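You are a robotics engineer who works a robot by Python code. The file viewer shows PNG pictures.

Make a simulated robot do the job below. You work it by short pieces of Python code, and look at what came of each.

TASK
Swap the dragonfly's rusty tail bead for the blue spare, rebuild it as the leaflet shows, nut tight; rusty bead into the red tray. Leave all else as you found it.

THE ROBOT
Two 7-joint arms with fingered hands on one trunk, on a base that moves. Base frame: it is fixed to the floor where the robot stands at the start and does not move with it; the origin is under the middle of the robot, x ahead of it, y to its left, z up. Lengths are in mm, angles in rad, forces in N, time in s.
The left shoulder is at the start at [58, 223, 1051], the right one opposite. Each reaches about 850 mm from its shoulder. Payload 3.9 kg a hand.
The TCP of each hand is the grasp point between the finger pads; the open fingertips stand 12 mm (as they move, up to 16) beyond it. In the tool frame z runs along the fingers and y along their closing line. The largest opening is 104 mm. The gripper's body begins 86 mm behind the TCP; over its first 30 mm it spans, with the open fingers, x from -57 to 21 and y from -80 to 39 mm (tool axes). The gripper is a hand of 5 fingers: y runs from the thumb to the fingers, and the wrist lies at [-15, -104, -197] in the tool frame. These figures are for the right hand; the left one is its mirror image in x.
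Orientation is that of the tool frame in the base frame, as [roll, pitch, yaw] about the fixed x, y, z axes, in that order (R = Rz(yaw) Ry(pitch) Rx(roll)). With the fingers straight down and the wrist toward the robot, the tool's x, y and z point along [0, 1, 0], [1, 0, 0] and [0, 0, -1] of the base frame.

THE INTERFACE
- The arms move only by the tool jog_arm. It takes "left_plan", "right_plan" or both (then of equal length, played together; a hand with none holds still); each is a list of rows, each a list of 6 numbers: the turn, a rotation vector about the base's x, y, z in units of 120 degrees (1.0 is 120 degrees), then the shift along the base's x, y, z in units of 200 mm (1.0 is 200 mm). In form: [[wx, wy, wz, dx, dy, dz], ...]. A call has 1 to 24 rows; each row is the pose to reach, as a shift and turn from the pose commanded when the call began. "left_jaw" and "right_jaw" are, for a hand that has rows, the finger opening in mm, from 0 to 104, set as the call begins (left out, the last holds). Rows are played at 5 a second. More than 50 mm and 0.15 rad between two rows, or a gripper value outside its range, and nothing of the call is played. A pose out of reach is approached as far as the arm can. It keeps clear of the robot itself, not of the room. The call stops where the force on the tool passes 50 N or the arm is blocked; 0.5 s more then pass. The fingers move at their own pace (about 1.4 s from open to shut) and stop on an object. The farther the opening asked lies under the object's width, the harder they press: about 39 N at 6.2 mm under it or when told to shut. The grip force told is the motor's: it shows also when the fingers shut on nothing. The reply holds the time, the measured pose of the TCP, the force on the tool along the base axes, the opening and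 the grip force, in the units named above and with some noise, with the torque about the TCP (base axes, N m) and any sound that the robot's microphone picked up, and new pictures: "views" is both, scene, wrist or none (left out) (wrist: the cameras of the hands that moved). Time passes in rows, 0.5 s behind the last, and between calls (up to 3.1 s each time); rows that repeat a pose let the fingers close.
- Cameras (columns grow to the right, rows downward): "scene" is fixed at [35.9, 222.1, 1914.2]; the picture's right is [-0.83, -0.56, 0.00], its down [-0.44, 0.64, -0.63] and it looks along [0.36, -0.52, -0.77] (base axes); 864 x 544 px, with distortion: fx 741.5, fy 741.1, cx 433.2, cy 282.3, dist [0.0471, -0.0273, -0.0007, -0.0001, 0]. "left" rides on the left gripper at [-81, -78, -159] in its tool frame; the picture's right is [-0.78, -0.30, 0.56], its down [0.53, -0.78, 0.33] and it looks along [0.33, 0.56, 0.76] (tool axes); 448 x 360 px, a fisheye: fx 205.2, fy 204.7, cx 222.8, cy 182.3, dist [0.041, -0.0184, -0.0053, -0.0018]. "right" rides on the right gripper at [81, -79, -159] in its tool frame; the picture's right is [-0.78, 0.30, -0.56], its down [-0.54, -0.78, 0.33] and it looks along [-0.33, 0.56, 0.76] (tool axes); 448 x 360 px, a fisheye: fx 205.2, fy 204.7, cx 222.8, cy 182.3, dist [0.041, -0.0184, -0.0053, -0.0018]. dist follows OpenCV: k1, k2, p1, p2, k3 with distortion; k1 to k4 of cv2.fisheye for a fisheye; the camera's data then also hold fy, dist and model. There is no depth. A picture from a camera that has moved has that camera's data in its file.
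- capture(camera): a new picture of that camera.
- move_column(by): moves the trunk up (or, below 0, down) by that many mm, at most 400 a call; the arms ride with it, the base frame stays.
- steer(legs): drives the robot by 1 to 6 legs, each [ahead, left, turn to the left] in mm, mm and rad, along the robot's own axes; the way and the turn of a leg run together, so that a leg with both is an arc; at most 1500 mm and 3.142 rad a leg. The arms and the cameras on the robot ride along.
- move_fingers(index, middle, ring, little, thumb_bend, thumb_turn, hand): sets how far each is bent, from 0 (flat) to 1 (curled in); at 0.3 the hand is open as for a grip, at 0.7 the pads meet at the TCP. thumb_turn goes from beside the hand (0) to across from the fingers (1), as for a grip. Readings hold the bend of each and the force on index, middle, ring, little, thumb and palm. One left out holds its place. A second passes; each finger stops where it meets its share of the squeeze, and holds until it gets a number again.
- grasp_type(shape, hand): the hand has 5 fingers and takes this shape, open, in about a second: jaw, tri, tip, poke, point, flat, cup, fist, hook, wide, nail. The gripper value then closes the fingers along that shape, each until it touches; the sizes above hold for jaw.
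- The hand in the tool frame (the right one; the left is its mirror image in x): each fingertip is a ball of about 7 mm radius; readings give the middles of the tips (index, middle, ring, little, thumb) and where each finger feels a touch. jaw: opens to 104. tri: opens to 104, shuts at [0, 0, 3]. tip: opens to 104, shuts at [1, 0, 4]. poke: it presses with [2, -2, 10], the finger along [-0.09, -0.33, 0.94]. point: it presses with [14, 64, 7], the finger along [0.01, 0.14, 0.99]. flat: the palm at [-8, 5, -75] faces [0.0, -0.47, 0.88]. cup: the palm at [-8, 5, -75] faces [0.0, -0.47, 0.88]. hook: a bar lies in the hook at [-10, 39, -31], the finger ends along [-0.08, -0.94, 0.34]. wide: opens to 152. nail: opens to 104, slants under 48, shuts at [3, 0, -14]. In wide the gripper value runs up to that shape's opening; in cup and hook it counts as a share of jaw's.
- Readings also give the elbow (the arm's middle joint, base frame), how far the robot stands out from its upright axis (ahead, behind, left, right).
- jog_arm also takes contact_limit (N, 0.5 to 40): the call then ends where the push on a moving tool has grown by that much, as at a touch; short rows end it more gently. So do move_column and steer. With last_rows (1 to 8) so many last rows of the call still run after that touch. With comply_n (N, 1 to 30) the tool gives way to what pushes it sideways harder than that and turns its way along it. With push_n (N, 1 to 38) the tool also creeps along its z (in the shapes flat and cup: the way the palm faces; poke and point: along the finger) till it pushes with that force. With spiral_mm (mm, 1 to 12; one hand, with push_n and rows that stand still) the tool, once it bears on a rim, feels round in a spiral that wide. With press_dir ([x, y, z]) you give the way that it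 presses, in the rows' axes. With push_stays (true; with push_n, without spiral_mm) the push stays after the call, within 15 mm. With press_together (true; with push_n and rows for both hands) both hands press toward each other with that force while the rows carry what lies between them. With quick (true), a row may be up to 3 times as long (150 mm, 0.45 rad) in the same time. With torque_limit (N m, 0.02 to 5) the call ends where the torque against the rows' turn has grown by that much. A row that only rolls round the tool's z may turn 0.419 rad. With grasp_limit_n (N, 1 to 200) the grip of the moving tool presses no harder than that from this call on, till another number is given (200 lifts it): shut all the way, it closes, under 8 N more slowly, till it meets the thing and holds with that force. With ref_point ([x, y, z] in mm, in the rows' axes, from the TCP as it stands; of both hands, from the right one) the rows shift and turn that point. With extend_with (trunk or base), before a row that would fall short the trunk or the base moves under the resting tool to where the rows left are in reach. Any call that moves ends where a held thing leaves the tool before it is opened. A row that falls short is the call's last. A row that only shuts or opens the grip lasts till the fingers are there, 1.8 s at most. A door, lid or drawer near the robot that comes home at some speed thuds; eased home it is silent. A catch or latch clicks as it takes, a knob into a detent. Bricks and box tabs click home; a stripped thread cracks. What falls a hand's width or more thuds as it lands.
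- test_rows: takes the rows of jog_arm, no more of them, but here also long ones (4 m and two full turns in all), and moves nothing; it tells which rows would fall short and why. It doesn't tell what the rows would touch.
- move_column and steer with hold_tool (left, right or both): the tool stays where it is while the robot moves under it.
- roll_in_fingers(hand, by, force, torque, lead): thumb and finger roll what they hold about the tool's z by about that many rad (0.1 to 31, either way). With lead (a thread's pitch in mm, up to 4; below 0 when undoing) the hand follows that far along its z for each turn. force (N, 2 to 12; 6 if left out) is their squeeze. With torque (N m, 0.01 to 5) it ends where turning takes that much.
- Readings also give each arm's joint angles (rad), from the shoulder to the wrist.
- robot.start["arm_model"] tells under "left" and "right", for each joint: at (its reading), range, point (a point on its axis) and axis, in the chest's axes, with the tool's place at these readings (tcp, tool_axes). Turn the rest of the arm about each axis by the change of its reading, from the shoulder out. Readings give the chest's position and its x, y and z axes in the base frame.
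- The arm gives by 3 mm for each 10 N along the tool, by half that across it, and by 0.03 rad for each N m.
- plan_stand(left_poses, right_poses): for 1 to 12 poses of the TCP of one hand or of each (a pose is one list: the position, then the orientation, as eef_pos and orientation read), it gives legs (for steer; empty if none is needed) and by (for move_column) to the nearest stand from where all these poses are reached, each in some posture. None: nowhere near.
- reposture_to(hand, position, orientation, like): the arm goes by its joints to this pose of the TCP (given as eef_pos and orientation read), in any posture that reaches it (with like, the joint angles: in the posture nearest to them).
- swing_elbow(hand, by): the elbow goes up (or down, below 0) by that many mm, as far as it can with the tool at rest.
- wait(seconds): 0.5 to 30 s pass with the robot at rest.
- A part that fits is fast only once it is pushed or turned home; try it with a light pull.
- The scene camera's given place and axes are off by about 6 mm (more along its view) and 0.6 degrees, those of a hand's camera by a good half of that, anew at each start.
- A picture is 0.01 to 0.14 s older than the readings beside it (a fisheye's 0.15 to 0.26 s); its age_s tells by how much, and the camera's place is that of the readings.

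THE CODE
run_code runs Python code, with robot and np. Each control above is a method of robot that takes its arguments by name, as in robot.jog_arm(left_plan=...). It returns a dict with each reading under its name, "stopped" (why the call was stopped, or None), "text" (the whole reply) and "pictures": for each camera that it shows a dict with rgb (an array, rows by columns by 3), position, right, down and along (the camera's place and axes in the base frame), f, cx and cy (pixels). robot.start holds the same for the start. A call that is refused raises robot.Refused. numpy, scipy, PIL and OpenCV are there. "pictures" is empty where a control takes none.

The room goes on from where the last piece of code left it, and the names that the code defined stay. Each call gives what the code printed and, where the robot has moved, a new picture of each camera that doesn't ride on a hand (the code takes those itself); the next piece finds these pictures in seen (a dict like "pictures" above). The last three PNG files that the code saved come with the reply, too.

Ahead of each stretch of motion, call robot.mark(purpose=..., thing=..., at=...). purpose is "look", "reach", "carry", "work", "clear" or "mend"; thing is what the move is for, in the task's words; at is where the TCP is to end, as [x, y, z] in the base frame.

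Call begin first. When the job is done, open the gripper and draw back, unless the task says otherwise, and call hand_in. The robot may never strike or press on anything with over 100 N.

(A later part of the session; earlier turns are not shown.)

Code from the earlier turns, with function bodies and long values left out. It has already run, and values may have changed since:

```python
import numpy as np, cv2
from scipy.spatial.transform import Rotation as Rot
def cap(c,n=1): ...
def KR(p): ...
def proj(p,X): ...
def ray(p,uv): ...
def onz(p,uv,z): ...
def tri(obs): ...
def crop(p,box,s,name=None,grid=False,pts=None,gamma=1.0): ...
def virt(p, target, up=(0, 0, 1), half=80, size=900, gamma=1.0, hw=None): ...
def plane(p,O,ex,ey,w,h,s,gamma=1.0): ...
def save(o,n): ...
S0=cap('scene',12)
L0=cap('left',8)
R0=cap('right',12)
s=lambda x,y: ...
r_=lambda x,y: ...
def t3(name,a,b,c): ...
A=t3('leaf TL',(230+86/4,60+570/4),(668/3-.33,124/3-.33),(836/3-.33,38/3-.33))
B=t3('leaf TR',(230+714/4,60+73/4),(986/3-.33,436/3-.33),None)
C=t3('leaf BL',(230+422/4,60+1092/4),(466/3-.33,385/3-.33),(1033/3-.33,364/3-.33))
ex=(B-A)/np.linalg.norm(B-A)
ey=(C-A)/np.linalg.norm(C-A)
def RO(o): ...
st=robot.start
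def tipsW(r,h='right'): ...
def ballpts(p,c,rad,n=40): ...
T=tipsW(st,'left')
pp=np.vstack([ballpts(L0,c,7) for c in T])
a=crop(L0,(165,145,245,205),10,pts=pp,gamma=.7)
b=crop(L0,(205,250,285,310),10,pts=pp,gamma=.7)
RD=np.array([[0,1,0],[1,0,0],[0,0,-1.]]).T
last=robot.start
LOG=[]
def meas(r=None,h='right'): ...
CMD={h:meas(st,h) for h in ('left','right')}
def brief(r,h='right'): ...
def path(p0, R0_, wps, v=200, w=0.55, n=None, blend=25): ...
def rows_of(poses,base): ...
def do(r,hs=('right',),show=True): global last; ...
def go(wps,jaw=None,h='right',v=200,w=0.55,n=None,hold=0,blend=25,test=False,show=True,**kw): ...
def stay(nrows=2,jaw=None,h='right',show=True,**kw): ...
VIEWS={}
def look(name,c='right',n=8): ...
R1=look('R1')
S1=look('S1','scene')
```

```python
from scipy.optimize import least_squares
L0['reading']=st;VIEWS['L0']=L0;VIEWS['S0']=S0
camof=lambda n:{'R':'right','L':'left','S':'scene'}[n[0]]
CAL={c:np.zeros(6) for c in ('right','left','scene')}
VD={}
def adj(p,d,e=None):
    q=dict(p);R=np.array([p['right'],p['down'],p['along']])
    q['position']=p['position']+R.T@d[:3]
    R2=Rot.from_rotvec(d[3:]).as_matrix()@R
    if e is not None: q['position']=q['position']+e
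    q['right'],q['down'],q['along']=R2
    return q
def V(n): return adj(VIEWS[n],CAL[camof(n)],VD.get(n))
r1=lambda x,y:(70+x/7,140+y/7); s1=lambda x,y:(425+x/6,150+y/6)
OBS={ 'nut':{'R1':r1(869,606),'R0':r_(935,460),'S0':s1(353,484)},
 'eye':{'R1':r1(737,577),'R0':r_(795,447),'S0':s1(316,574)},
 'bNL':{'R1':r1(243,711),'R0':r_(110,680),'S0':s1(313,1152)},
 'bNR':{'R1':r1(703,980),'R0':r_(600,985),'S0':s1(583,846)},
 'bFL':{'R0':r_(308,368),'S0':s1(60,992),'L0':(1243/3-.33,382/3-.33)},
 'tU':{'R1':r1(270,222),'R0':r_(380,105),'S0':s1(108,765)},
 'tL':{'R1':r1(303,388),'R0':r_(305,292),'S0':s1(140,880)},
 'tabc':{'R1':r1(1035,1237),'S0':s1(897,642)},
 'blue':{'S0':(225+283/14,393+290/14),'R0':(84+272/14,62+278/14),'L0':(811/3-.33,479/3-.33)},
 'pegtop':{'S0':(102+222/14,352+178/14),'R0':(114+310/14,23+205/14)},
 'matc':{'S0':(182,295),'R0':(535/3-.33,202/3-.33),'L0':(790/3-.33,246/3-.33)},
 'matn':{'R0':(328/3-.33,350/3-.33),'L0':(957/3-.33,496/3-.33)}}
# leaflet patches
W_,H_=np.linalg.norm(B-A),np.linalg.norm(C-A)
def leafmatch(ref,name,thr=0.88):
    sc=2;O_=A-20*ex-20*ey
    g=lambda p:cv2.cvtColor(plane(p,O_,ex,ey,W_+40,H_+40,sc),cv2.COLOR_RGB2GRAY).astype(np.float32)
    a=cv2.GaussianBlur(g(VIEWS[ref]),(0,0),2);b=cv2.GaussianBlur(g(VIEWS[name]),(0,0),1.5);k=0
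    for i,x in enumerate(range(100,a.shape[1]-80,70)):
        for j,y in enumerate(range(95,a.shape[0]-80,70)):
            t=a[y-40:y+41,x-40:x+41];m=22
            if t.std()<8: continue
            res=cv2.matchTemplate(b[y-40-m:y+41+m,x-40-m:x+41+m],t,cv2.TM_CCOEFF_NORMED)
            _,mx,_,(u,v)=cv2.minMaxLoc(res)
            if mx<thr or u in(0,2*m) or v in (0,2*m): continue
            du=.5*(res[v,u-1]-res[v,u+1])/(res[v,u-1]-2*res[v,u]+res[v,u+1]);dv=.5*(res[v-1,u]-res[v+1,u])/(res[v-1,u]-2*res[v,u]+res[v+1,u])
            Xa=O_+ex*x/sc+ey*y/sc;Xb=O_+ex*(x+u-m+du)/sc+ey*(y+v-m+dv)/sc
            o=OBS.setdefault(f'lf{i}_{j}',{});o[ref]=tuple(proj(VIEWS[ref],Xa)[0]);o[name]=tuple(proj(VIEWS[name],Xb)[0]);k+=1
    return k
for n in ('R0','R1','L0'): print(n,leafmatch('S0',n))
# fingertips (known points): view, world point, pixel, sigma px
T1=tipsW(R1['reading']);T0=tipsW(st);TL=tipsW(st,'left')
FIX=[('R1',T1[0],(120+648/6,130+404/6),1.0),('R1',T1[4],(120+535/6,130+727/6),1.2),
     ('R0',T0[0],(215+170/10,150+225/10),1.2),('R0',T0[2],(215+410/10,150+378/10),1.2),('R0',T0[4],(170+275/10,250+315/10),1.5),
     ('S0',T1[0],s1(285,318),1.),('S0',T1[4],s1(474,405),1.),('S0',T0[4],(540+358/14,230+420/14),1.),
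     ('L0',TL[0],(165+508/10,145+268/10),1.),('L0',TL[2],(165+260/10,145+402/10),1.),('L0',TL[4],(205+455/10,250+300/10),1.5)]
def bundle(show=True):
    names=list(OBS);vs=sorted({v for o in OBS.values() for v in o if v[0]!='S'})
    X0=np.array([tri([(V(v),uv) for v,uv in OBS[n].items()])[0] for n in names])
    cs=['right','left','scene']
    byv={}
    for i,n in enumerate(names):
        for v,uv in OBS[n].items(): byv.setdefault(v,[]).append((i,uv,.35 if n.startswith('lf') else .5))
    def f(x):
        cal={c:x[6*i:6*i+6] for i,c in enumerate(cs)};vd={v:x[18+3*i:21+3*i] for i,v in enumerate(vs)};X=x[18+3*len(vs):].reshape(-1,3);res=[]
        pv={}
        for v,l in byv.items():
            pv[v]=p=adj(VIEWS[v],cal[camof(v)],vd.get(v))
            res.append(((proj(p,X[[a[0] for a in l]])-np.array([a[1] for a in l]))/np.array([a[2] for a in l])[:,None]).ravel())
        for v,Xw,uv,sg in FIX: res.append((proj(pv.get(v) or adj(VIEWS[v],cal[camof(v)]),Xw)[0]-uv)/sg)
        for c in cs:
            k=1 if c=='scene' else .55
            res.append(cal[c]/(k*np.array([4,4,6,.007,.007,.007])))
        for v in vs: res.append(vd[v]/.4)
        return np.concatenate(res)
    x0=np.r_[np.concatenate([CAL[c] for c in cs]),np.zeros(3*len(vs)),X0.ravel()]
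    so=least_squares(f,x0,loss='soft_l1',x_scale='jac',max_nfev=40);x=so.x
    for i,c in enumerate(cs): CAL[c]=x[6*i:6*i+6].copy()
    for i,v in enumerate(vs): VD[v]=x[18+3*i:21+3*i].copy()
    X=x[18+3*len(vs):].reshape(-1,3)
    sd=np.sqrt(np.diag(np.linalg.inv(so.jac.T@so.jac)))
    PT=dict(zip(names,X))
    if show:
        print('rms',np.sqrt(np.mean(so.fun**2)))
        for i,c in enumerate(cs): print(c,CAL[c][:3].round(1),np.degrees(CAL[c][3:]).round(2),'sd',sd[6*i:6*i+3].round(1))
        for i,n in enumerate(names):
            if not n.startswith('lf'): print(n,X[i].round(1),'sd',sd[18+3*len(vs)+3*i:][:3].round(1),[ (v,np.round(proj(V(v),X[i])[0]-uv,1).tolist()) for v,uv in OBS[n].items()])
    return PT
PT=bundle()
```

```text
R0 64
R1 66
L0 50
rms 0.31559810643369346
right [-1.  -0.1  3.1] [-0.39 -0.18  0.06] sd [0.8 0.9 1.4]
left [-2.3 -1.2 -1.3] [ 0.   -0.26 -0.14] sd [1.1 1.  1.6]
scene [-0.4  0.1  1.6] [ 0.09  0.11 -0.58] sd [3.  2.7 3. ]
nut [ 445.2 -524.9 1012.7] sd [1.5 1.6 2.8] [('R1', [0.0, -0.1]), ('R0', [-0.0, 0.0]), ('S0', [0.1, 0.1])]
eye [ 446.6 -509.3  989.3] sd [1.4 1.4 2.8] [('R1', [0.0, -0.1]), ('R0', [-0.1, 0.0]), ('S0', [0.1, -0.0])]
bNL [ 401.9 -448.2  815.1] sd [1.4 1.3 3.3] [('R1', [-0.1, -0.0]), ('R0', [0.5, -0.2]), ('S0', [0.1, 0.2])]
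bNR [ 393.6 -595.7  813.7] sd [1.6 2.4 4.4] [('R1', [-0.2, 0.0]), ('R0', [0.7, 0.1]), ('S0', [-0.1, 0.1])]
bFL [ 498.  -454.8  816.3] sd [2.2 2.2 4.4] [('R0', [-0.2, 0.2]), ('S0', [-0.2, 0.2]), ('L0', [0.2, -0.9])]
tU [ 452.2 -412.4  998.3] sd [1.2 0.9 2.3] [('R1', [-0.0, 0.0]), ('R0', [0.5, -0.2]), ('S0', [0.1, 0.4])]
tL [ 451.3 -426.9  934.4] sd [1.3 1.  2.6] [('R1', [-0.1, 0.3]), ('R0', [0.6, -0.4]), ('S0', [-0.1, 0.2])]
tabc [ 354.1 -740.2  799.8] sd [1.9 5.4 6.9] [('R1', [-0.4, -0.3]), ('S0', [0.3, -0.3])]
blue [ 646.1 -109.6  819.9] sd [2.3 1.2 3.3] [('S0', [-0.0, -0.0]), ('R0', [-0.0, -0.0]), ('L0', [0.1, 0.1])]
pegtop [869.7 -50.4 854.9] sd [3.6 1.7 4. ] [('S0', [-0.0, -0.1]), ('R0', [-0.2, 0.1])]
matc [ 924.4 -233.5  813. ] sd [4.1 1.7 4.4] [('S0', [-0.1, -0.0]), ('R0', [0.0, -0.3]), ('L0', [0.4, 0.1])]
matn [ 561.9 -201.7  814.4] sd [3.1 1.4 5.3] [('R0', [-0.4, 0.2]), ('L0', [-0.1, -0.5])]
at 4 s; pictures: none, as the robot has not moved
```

```python
AX=np.array([445.6,-524.9])
def unwrap(p,rad=11.5,z0=805,z1=1025,s=5,ax=None,gamma=.7,hw=22):
    ax=AX if ax is None else ax
    d=p['position'][:2]-ax;d/=np.linalg.norm(d);t=np.array([-d[1],d[0]])
    gx,gz=np.meshgrid(np.arange(-hw,hw,1/s),np.arange(z1,z0,-1/s))
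    dep=np.sqrt(np.maximum(rad**2-gx**2,0))
    X=np.concatenate([ax+gx[...,None]*t+dep[...,None]*d,gz[...,None]],-1)
    uv=proj(p,X.reshape(-1,3)).reshape(gx.shape+(2,)).astype(np.float32)
    o=cv2.remap(p['f32'],uv[...,0],uv[...,1],cv2.INTER_CUBIC)
    o=(np.clip(o/255,0,1)**gamma*255).astype(np.uint8).copy()
    for z in range(int(np.ceil(z0/10)*10),int(z1),10):
        y=int((z1-z)*s);cv2.line(o,(0,y),(14,y),(255,255,0),1);cv2.putText(o,str(z),(16,y+4),0,.42,(255,0,255),1)
    cv2.line(o,(hw*s,0),(hw*s,12),(255,0,0),1)
    return o
save(np.hstack([unwrap(V(n),s=6) for n in ('S1','R0','R1')]),'s.png')
# legs: knees and tips
print(tri([(V('S0'),s(668,338)),(V('R0'),r_(835,680))]))
for nm,a,b in [('knee1',s(668,338),r_(833,682)),('tip1',s(724,383),r_(815,730)),('knee2',s(680,378),r_(795,690)),('tip2',s(734,430),r_(762,750)),]:
    print(nm,tri([(V('S0'),a),(V('R0'),b)]))
# wing plane
u=np.array([.06,.998,0]);O_=np.r_[AX,1030]+u*130
a=[plane(V(n),O_,-u,(0,0,-1),260,130,5,gamma=.8).copy() for n in ('S1','R0')]
for o in a:
    for z in range(910,1030,10):
        y=(1030-z)*5;cv2.line(o,(0,y),(1300,y),(255,255,0),1);cv2.putText(o,str(z),(2,y-2),0,.45,(255,0,255),1)
save(np.vstack(a),'w.png')
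```

```text
(array([ 426.44297804, -549.51257508,  959.23755503]), [array([0.1, 0.1]), array([ 0.1, -0.1])])
knee1 (array([ 426.39611504, -549.70909326,  958.71089215]), [array([0.1, 0.3]), array([ 0.2, -0.2])])
tip1 (array([ 414.62477647, -549.48933199,  955.93291162]), [array([-0.4, -0.7]), array([-0.6,  0.4])])
knee2 (array([ 418.77881005, -540.67410804,  961.06691003]), [array([0., 0.]), array([ 0., -0.])])
tip2 (array([ 407.59301078, -542.322146  ,  952.39990523]), [array([-0.2, -0.3]), array([-0.2,  0.2])])
at 4 s; pictures: s.png, w.png
```

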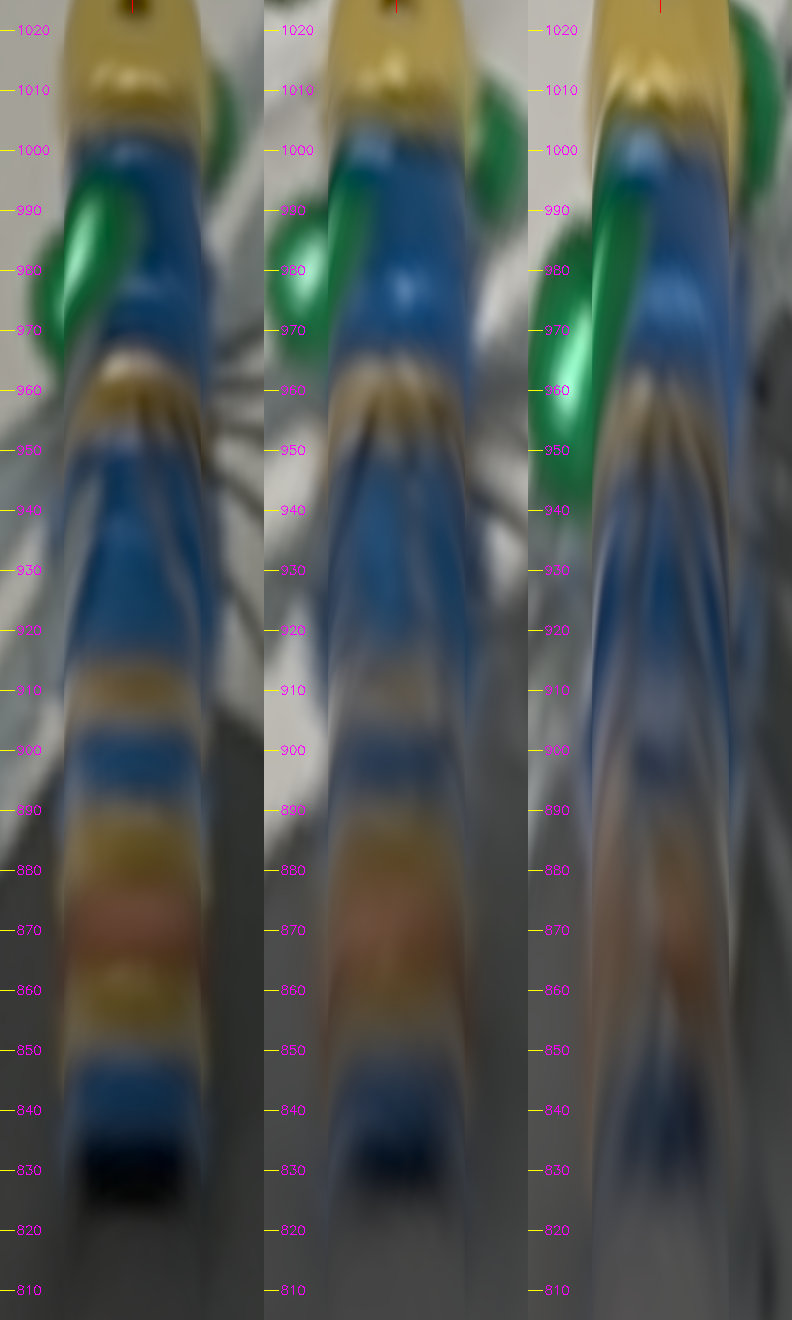

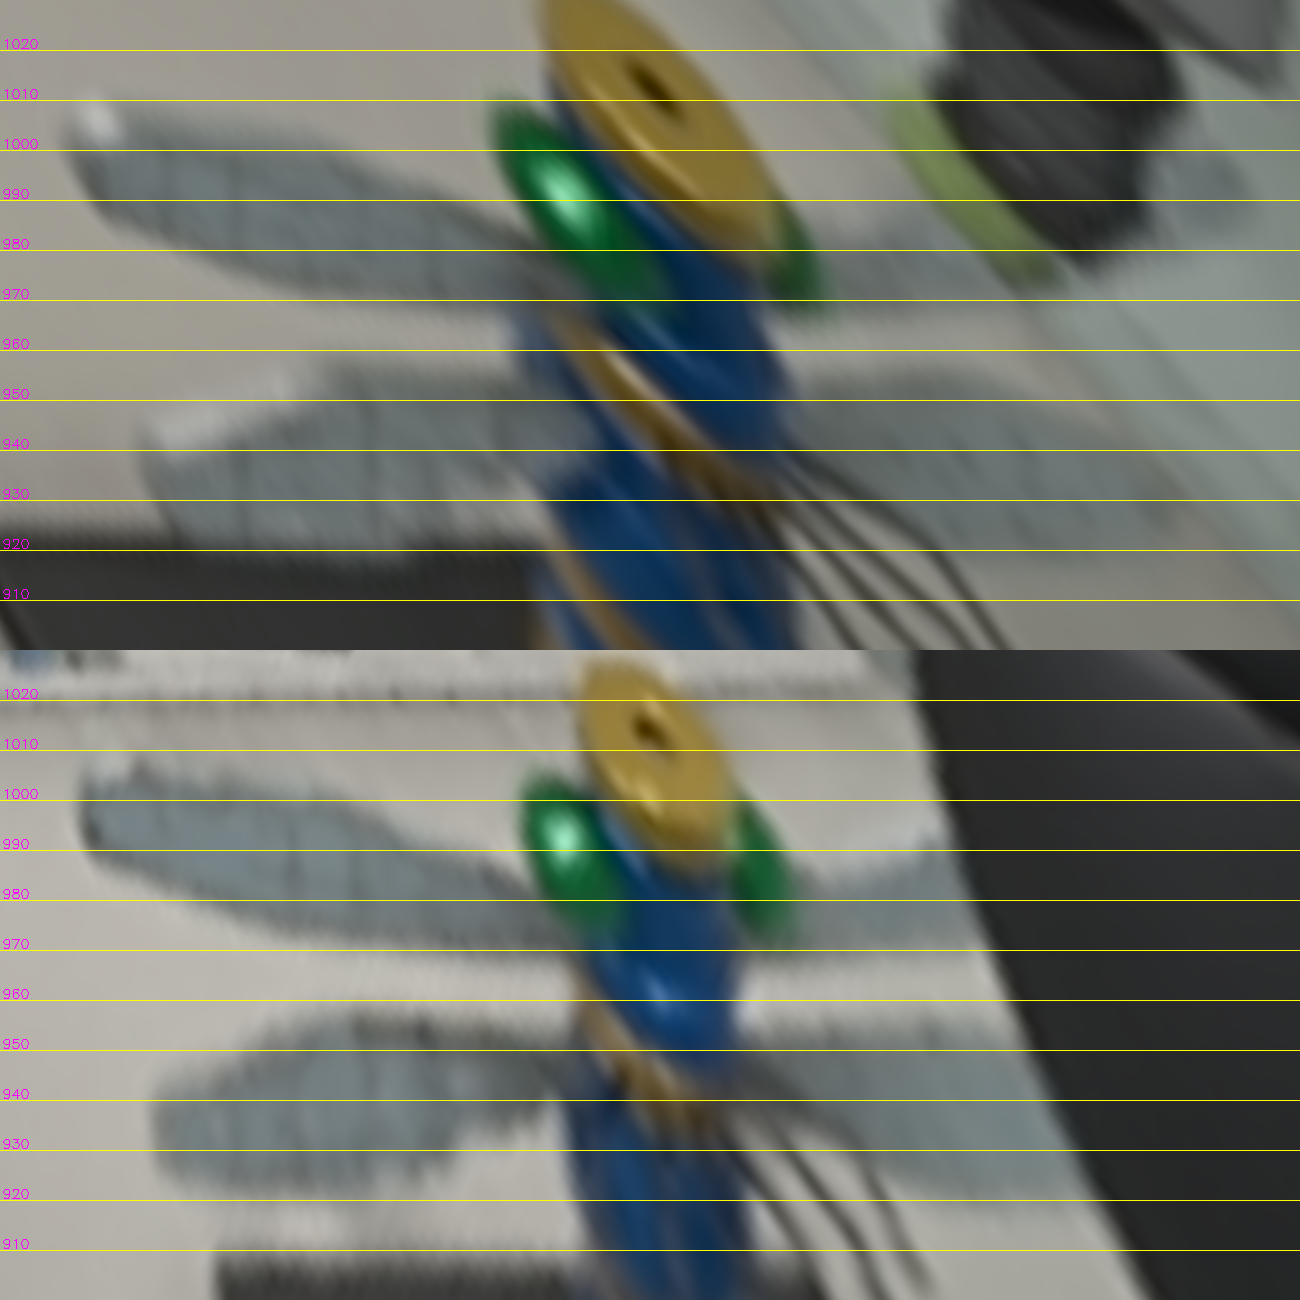

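```python
OFF=meas()[0]-CMD['right'][0];print(OFF)
go([(np.array([445.4,-524.9,1012])-OFF*0.7,RD)],jaw=38,v=70,hold=1)
R2=look('R2');S2=look('S2','scene')
def ring(c,rad,n=40):
    t=np.linspace(0,2*np.pi,n,endpoint=False);return np.array(c)+rad*np.stack([np.cos(t),np.sin(t),0*t],1)
def tipspts(p,r=None): return np.vstack([ballpts(p,c,7,24) for c in tipsW(r or last)[[0,4]]])
crop(V('R2'),(170,170,260,270),12,'r.png',gamma=.8,pts=np.vstack([tipspts(V('R2')),proj(V('R2'),ring(PT['nut'],11.5))]))
crop(V('S2'),(455,200,525,270),14,'s.png',gamma=.8,pts=tipspts(V('S2')))
```

```text
[-2.   1.1  1. ]
t=5.1 stop=None pos=[ 444.8 -524.5 1012.6] ori=[-3.139, 0.001, 1.572] F=[-0.6, 0.7, 0.0] M=[-0.03, 0.0, 0.02] gap=35.2 grip=0.1 ff=[0.0, 0.0, 0.1, 0.0, 0.0, 0.1]
   tips [-0.2, 26.8, 4.4] [-0.3, -27.1, 2.9] cmd [ 446.8 -525.7 1011.3] q [0.105, 1.588, 0.569, 1.674, 1.567, -1.431, 0.11]
   >> right joints allow a turn about the tool's z of: [2.967, -1.745]
at 5 s; pictures: scene, r.png, s.png
```

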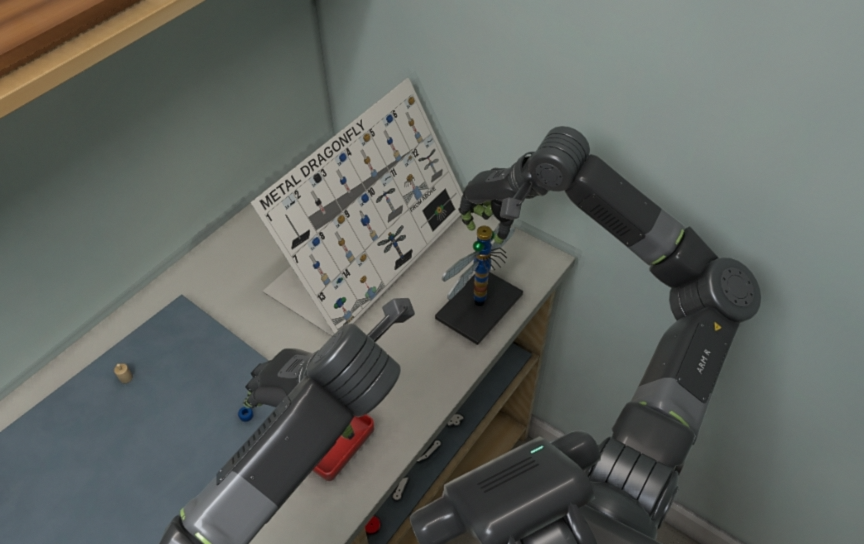

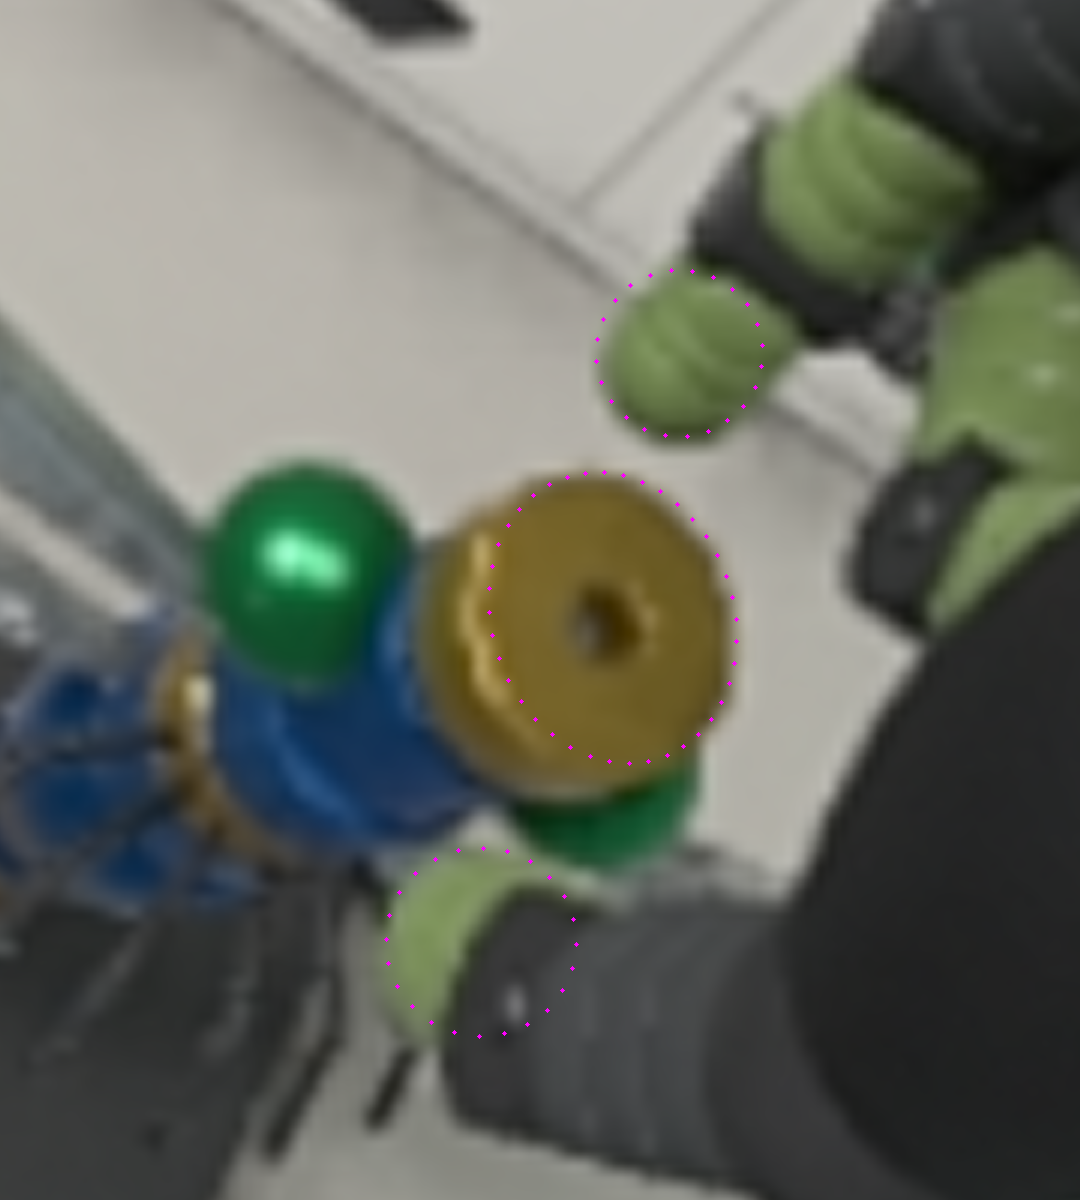

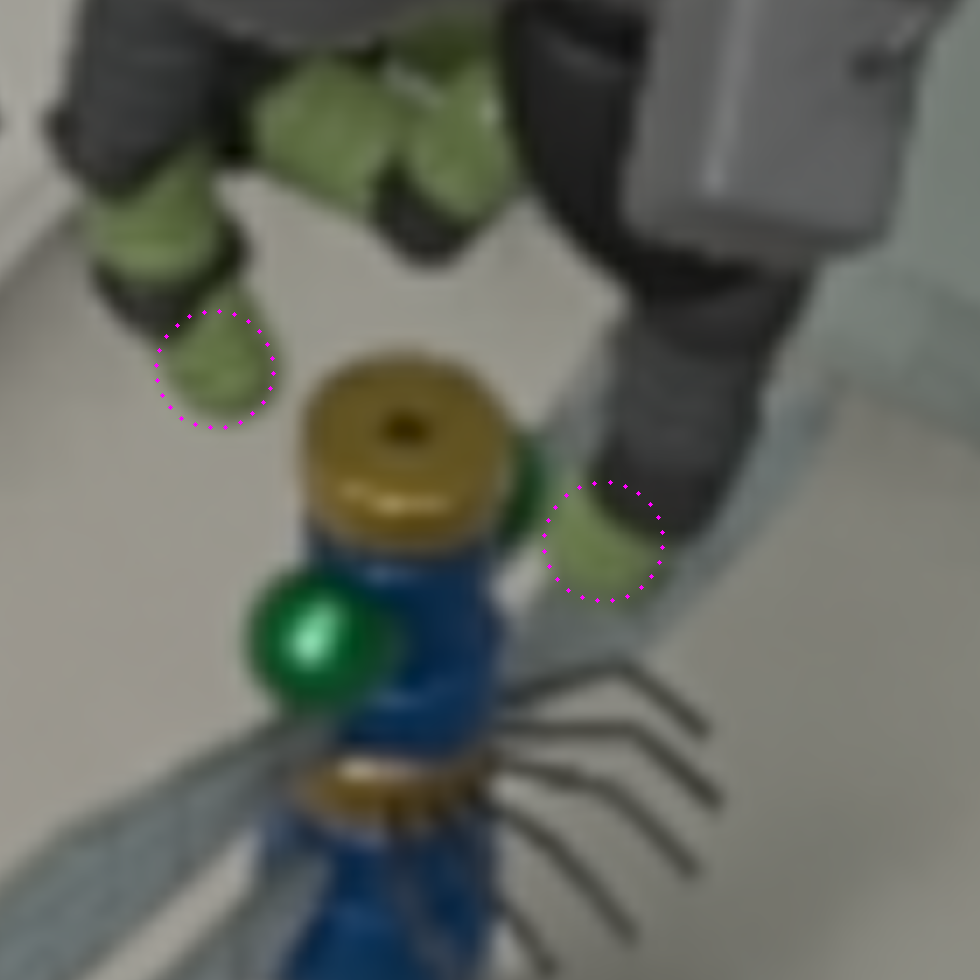

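```python
CMD['right']=(CMD['right'][0]+np.array([-2.0,1.15,1.15]),RD)
OBS['nut']['R2']=(170+608/12,170+621/12);OBS['eye']['R2']=(170+308/12,170+575/12)
T2=tipsW(last)
FIX+=[('R2',T2[0],(170+683/12,170+358/12),.6),('R2',T2[4],(170+480/12,170+950/12),.8),('S0',T2[0],(455+222/14,200+362/14),.7),('S0',T2[4],(455+606/14,200+535/14),.7)]
print(leafmatch('S0','R2'));PT=bundle()
robot.mark(purpose='work',thing='nut',at=[445,-525,1014])
r=do(robot.roll_in_fingers(hand='right',by=-6.3,lead=-1.0,force=6))
print(r['text'])
R3=look('R3');S3=look('S3','scene')
crop(V('R3'),(170,170,260,270),10,'r.png',gamma=.8,pts=np.vstack([tipspts(V('R3')),proj(V('R3'),ring(PT['nut'],11.5))]))
crop(V('S3'),(425,190,545,350),7,'s.png',gamma=.8)
```

```text
69
rms 0.42033739448664664
right [-1.  -0.5  3.8] [-0.28 -0.08  0.02] sd [0.8 0.8 1.3]
left [-2.2 -1.4 -0.3] [ 0.13 -0.2  -0.22] sd [1.  1.1 1.5]
scene [-0.6 -2.4 -1.6] [ 0.26  0.13 -0.53] sd [2.8 3.  3. ]
nut [ 446.  -525.6 1010.7] sd [1.5 1.6 2.8] [('R1', [0.3, -0.2]), ('R0', [0.3, -0.1]), ('S0', [0.1, -0.1]), ('R2', [-0.7, 0.1])]
eye [ 447.2 -509.9  986.9] sd [1.3 1.3 2.6] [('R1', [0.2, -0.0]), ('R0', [0.0, 0.0]), ('S0', [0.2, 0.0]), ('R2', [-0.1, -0.1])]
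bNL [ 402.  -448.1  812.1] sd [1.2 1.2 3.1] [('R1', [-0.1, -0.0]), ('R0', [0.6, -0.2]), ('S0', [0.1, 0.2])]
bNR [ 393.6 -596.1  810.7] sd [1.4 2.4 4.3] [('R1', [-0.2, 0.0]), ('R0', [0.7, 0.1]), ('S0', [-0.1, 0.1])]
bFL [ 498.7 -455.   812.7] sd [2.  2.1 4.3] [('R0', [-0.2, 0.2]), ('S0', [-0.2, 0.2]), ('L0', [0.3, -0.9])]
tU [ 452.9 -412.5  996.2] sd [1.1 0.8 2.1] [('R1', [-0.1, 0.0]), ('R0', [0.6, -0.2]), ('S0', [0.1, 0.4])]
tL [ 451.8 -427.   932. ] sd [1.2 1.  2.5] [('R1', [-0.1, 0.3]), ('R0', [0.7, -0.4]), ('S0', [-0.1, 0.2])]
tabc [ 353.8 -740.2  797.8] sd [1.8 5.5 6.9] [('R1', [-0.4, -0.4]), ('S0', [0.3, -0.3])]
blue [ 647.5 -108.2  816.5] sd [2.2 1.2 3.2] [('S0', [-0.1, -0.1]), ('R0', [-0.1, 0.0]), ('L0', [0.1, 0.1])]
pegtop [872.7 -48.7 850.8] sd [3.5 1.6 3.9] [('S0', [-0.0, -0.1]), ('R0', [-0.3, 0.1])]
matc [ 927.8 -232.7  808.2] sd [4.  1.7 4.4] [('S0', [-0.1, -0.1]), ('R0', [-0.1, -0.3]), ('L0', [0.5, 0.2])]
matn [ 562.9 -200.7  811.2] sd [3.1 1.4 5.2] [('R0', [-0.5, 0.2]), ('L0', [-0.1, -0.5])]
t=38.0 stop=the grip shut on nothing pos=[ 448.7 -530.4 1021. ] ori=[3.137, 0.023, 0.628] F=[-3.2, 4.4, 1.4] M=[0.07, 0.08, 0.03] gap=3.0 grip=5.7 ff=[0.0, 0.0, 0.0, 0.1, 7.0, 0.1]
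   tips [2.9, -0.3, 2.5] [-0.1, -13.1, 2.6] cmd [ 444.8 -524.5 1012.4] q [0.103, 1.97, 0.272, 1.789, 1.379, -1.475, 1.243]
   >> fingers rolled: -3.962
   >> strokes: 4
   >> stopped: the grip shut on nothing
time_s: 38.0
left_eef_pos: [430.2, -72.7, 1099.5]
left_orientation: [-3.14, -0.003, 1.569]
left_ft_force: [0.3, -0.7, 0.4]
left_mean force: [-0.02, -0.1, -0.19]
left_moment: [-0.02, -0.03, -0.03]
left_finger_gap: 103.6
left_gripper_force: 0.0
left_shape: jaw
left_bend: [0.3, 0.3, 0.3, 0.3, 0.3, 0.97]
left_finger forces: [0.0, 0.0, 0.0, 0.0, 0.0, 0.0]
left_fingertips: [[-6.0, 58.1, 3.9], [11.2, 58.6, 4.3], [27.4, 60.1, 0.0], [42.7, 57.1, -19.9], [-0.5, -59.5, 2.9]]
left_joint angles: [2.162, 0.066, -1.208, 1.641, -1.778, 1.927, -1.646]
left_elbow: [353.4, 226.0, 1195.3]
right_eef_pos: [448.7, -530.4, 1021.0]
right_orientation: [3.137, 0.023, 0.628]
right_ft_force: [-3.2, 4.4, 1.4]
right_mean force: [-2.78, 5.21, 0.34]
right_moment: [0.07, 0.08, 0.03]
right_finger_gap: 3.0
right_gripper_force: 5.7
right_shape: tip
right_bend: [0.72, 0.99, 1.0, 1.0, 0.67, 1.0]
right_finger forces: [0.0, 0.0, 0.0, 0.1, 7.0, 0.1]
right_fingertips: [[2.9, -0.3, 2.5], [-8.4, -4.1, -57.3], [-23.5, -7.4, -64.4], [-35.9, -7.1, -69.2], [-0.1, -13.1, 2.6]]
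right_touch: [-, -, -, -, [1.1, -15.3, 10.8]]
right_joint angles: [0.103, 1.97, 0.272, 1.789, 1.379, -1.475, 1.243]
right_elbow: [85.0, -521.3, 1182.0]
trunk travel left (down, up): [-175.0, 216.0]
robot x, y, heading: [5.2, -0.7, 0.0]
stands out: [506.0, 424.0, 286.0, 597.0]
chest position: [19.1, -1.1, 1056.7]
chest axes: [[0.9859, 0.0002, -0.1671], [0.0, 1.0, 0.0014], [0.1671, -0.0014, 0.9859]]
fingers rolled: -3.962
strokes: 4
stopped: the grip shut on nothing
at 38 s; pictures: scene, r.png, s.png
```

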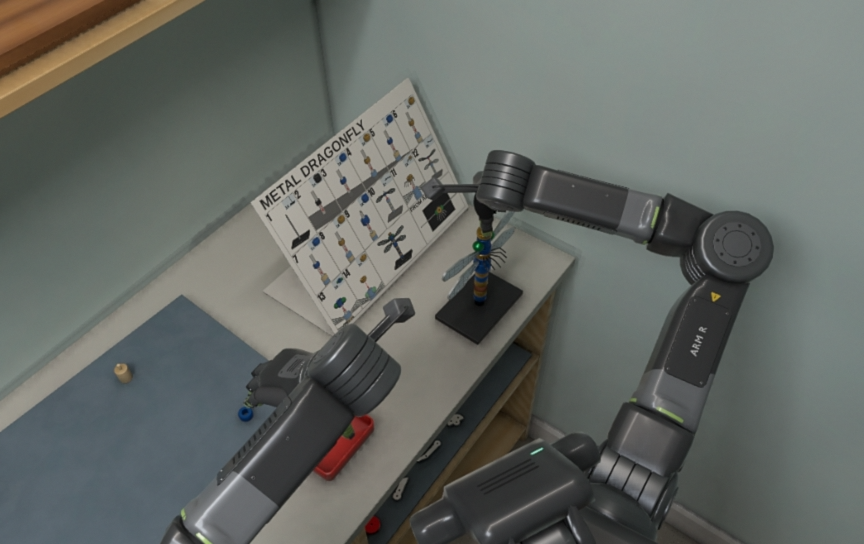

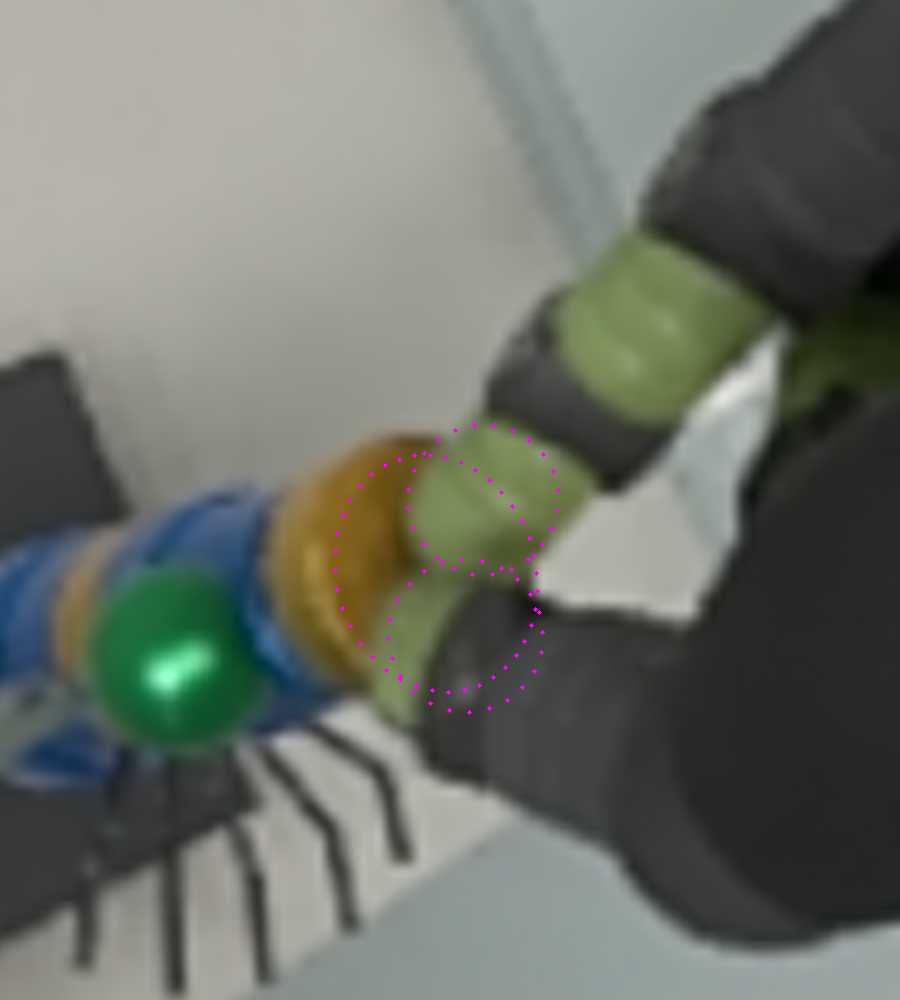

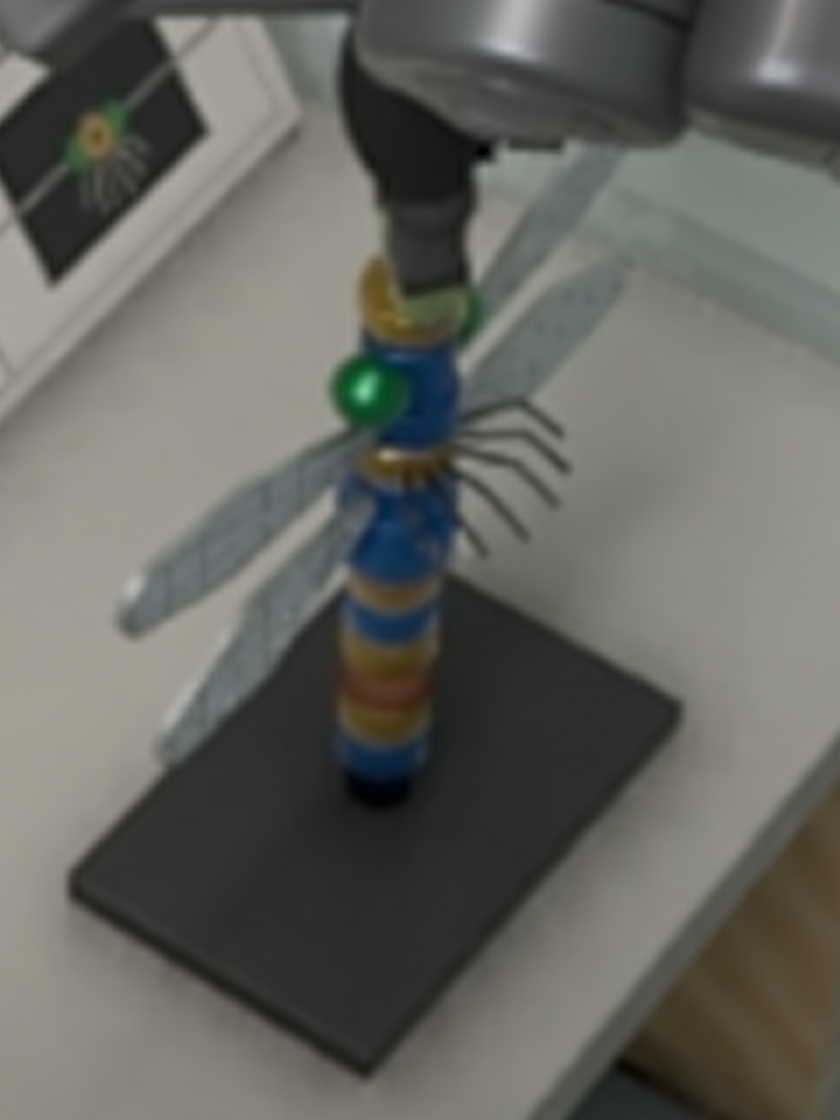

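```python
def RY(yaw): return RO([np.pi,0,yaw])
CMD['right']=meas()
robot.mark(purpose='mend',thing='nut',at=[446,-525.6,1009])
go([((447.5,-528,1024),None),((446,-525.6,1023),RY(0.63))],jaw=38,n=5,hold=1)
R4=look('R4');S4=look('S4','scene')
crop(V('R4'),(120,130,280,300),7,'r.png',gamma=.8,pts=np.vstack([tipspts(V('R4')),proj(V('R4'),ring(PT['nut'],11.5)),proj(V('R4'),[PT[k] for k in ('eye','bNL','bNR','bFL','tU','tL')])]))
d=np.abs(S4['f32']-S1['f32']).sum(2);d3=np.abs(S3['f32']-S1['f32']).sum(2)
save(cv2.resize(np.clip(np.hstack([d3[200:350,425:545],d[200:350,425:545]])*3,0,255).astype(np.uint8),None,fx=5,fy=5),'d.png')
```

```text
t=39.4 stop=None pos=[ 447.  -526.4 1023.8] ori=[3.132, -0.001, 0.627] F=[-0.3, -0.2, -0.3] M=[-0.05, 0.03, 0.0] gap=40.1 grip=0.0 ff=[0.0, 0.1, 0.0, 0.0, 0.0, 0.0]
   tips [0.0, 25.2, 3.3] [-0.2, -27.1, 3.7] cmd [ 446.  -525.6 1023. ] q [0.136, 1.953, 0.269, 1.808, 1.375, -1.485, 1.257]
   >> right joints allow a turn about the tool's z of: [1.92, -2.618]
at 39 s; pictures: scene, r.png, d.png
```

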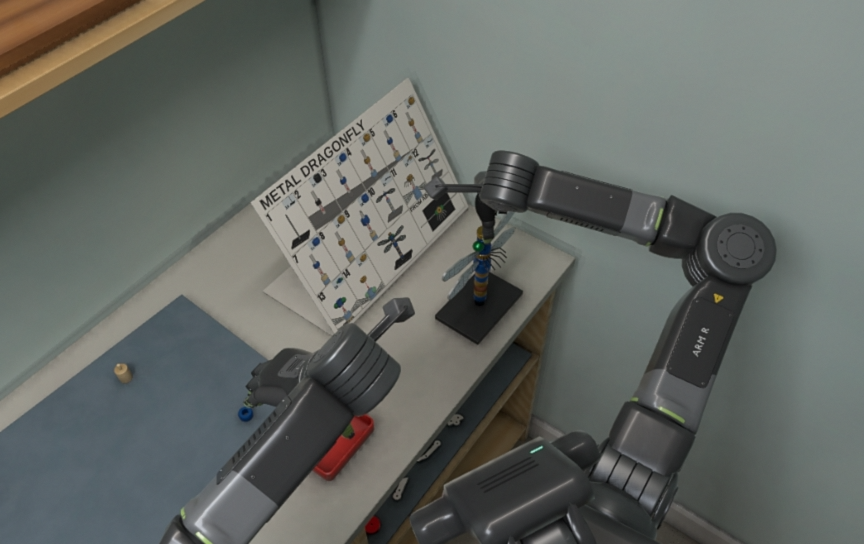

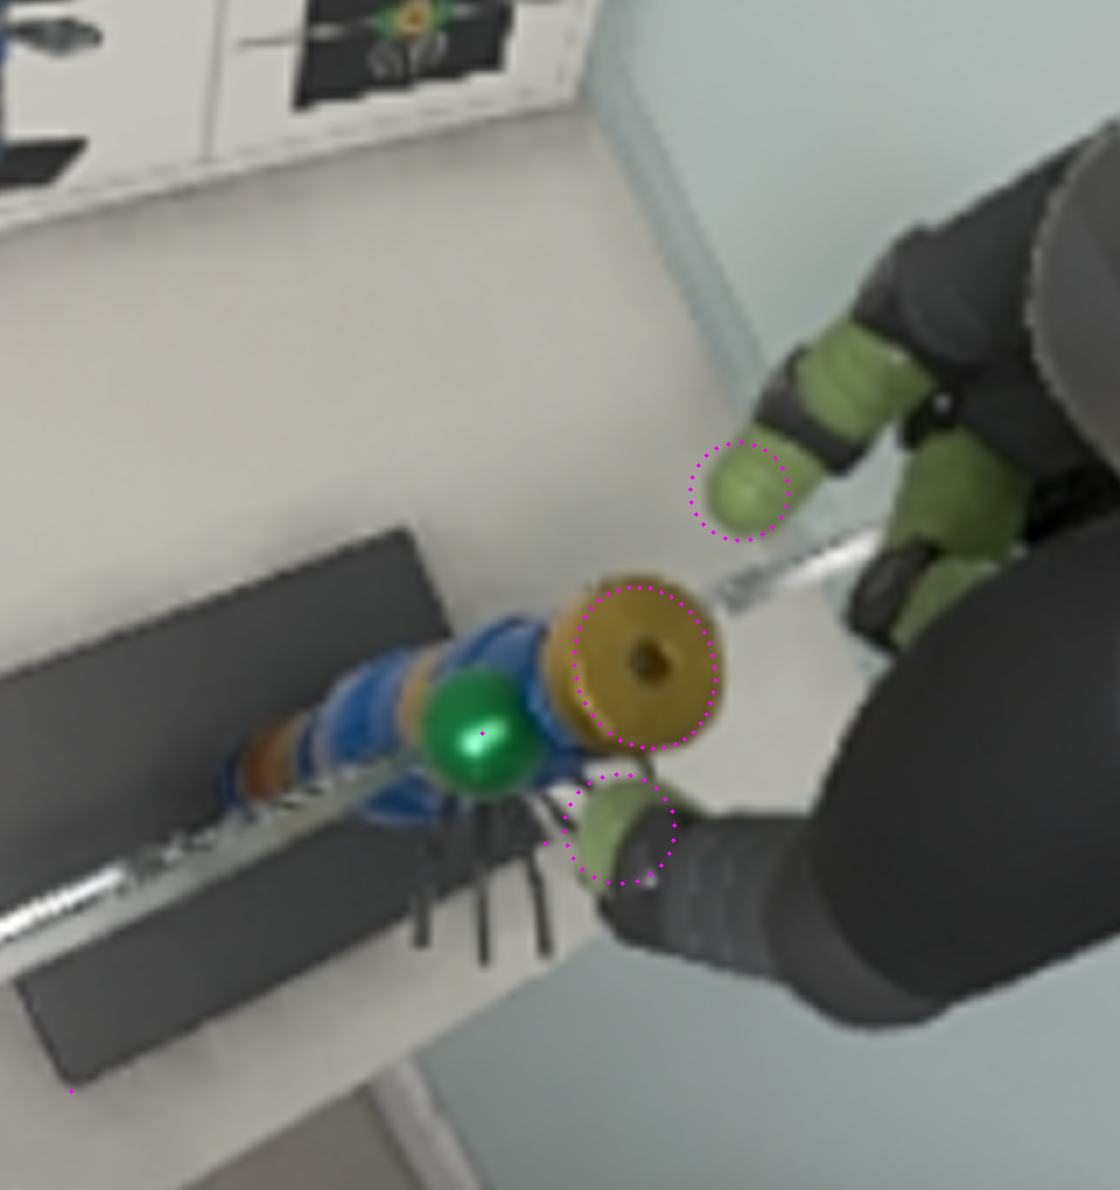

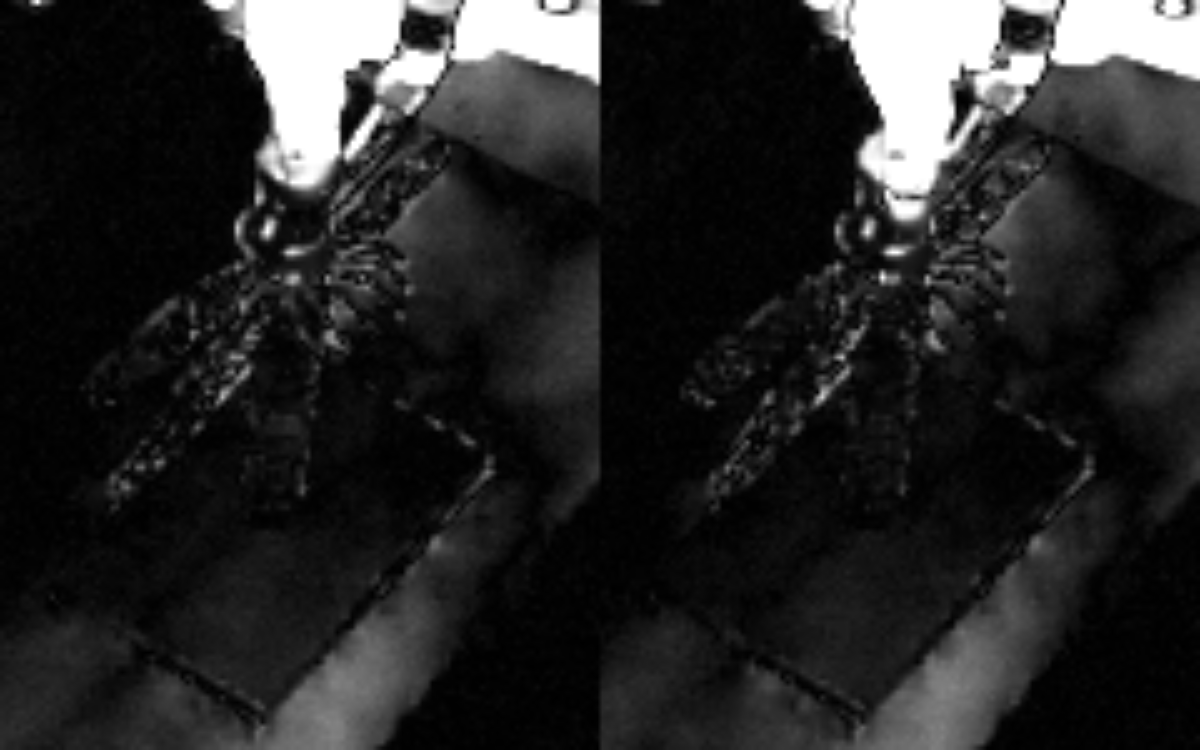

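```python
r4=lambda x,y:(120+x/7,130+y/7)
OBS['nut']['R4']=r4(648,662);OBS['eye']['R4']=r4(483,733);OBS['bNL']['R4']=r4(70,1089)
OBS['bFR']={'R4':r4(405,526),'R0':r_(748,680),'S0':s(583,553)}
print(leafmatch('S0','R4'));PT=bundle()
print({k:v.round(1) for k,v in VD.items()})
print('base centre',np.mean([PT[k] for k in ('bNL','bNR','bFL','bFR')],0))
AX=PT['nut'][:2].copy()
save(np.hstack([unwrap(V(n),s=6,rad=12,z0=900) for n in ('S1','R0','R1','R2','R4')]),'s.png')
p=V('R4')
pp=np.vstack([proj(p,ring(np.r_[AX,z],12,60)) for z in (PT['nut'][2],PT['nut'][2]-10)])
a=crop(p,(165,200,235,260),12,gamma=.7,pts=pp)
p=V('R2')
pp=np.vstack([proj(p,ring(np.r_[AX,z],12,60)) for z in (PT['nut'][2],PT['nut'][2]-10)])
b=crop(p,(175,195,245,255),12,gamma=.7,pts=pp)
save(np.hstack([a,b]),'r.png')
```

```text
73
rms 0.6649288282288082
right [-2.2  0.2  3.9] [-0.38 -0.35  0.03] sd [0.6 0.5 0.8]
left [-2.  -1.2 -0.3] [ 0.03 -0.2  -0.12] sd [1.  1.  1.3]
scene [ 1.3  2.3 -2.2] [ 0.02  0.22 -0.6 ] sd [2.5 2.1 2.5]
nut [ 446.1 -525.8 1010.7] sd [0.6 0.7 1.3] [('R1', [0.2, -0.2]), ('R0', [0.2, -0.1]), ('S0', [0.1, 0.1]), ('R2', [-0.8, 0.1]), ('R4', [0.2, -0.1])]
eye [ 447.  -509.8  987.6] sd [0.7 0.8 1.6] [('R1', [-0.1, -0.0]), ('R0', [-0.1, 0.0]), ('S0', [0.2, 0.1]), ('R2', [-0.4, -0.2]), ('R4', [0.4, -0.4])]
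bNL [ 402.6 -448.8  812.4] sd [0.7 0.8 2.1] [('R1', [-0.3, -0.0]), ('R0', [0.5, -0.2]), ('S0', [0.2, 0.1]), ('R4', [-0.0, -0.1])]
bNR [ 394.5 -597.1  810.6] sd [1.1 2.2 3.9] [('R1', [-0.2, -0.0]), ('R0', [0.7, 0.1]), ('S0', [-0.0, 0.1])]
bFL [ 499.7 -455.9  812.6] sd [1.8 2.  3.9] [('R0', [-0.2, 0.2]), ('S0', [-0.2, 0.2]), ('L0', [0.2, -0.9])]
tU [ 453.1 -412.8  996.1] sd [0.9 0.6 1.8] [('R1', [-0.0, 0.0]), ('R0', [0.6, -0.2]), ('S0', [0.1, 0.4])]
tL [ 452.3 -427.5  931.8] sd [1.  0.8 2.1] [('R1', [-0.1, 0.3]), ('R0', [0.7, -0.4]), ('S0', [-0.1, 0.2])]
tabc [ 354.6 -740.9  798.4] sd [1.7 5.7 7. ] [('R1', [-0.5, -0.4]), ('S0', [0.4, -0.3])]
blue [ 648.8 -108.8  815.8] sd [1.9 1.1 2.6] [('S0', [-0.1, -0.1]), ('R0', [-0.1, 0.0]), ('L0', [0.1, 0.0])]
pegtop [874.4 -49.3 850.6] sd [3.1 1.5 3.2] [('S0', [-0.0, -0.1]), ('R0', [-0.3, 0.1])]
matc [ 929.7 -233.5  808.5] sd [3.4 1.7 3.6] [('S0', [-0.1, -0.0]), ('R0', [-0.1, -0.3]), ('L0', [0.5, 0.1])]
matn [ 564.1 -201.5  810.5] sd [3.  1.4 4.9] [('R0', [-0.5, 0.3]), ('L0', [-0.1, -0.5])]
bFR [ 493.1 -617.7  785. ] sd [1.4 4.  5.8] [('R4', [0.3, 0.0]), ('R0', [-1.5, 3.3]), ('S0', [-6.8, -0.3])]
{'L0': array([0., 0., 0.]), 'R0': array([ 0. ,  0.4, -0.1]), 'R1': array([ 0.2, -0.4, -0.6]), 'R2': array([0.1, 0. , 3.4]), 'R4': array([-0.1,  0.3, -0.1])}
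base centre [ 447.49163211 -529.8776481   805.15991775]
at 39 s; pictures: s.png, r.png
```

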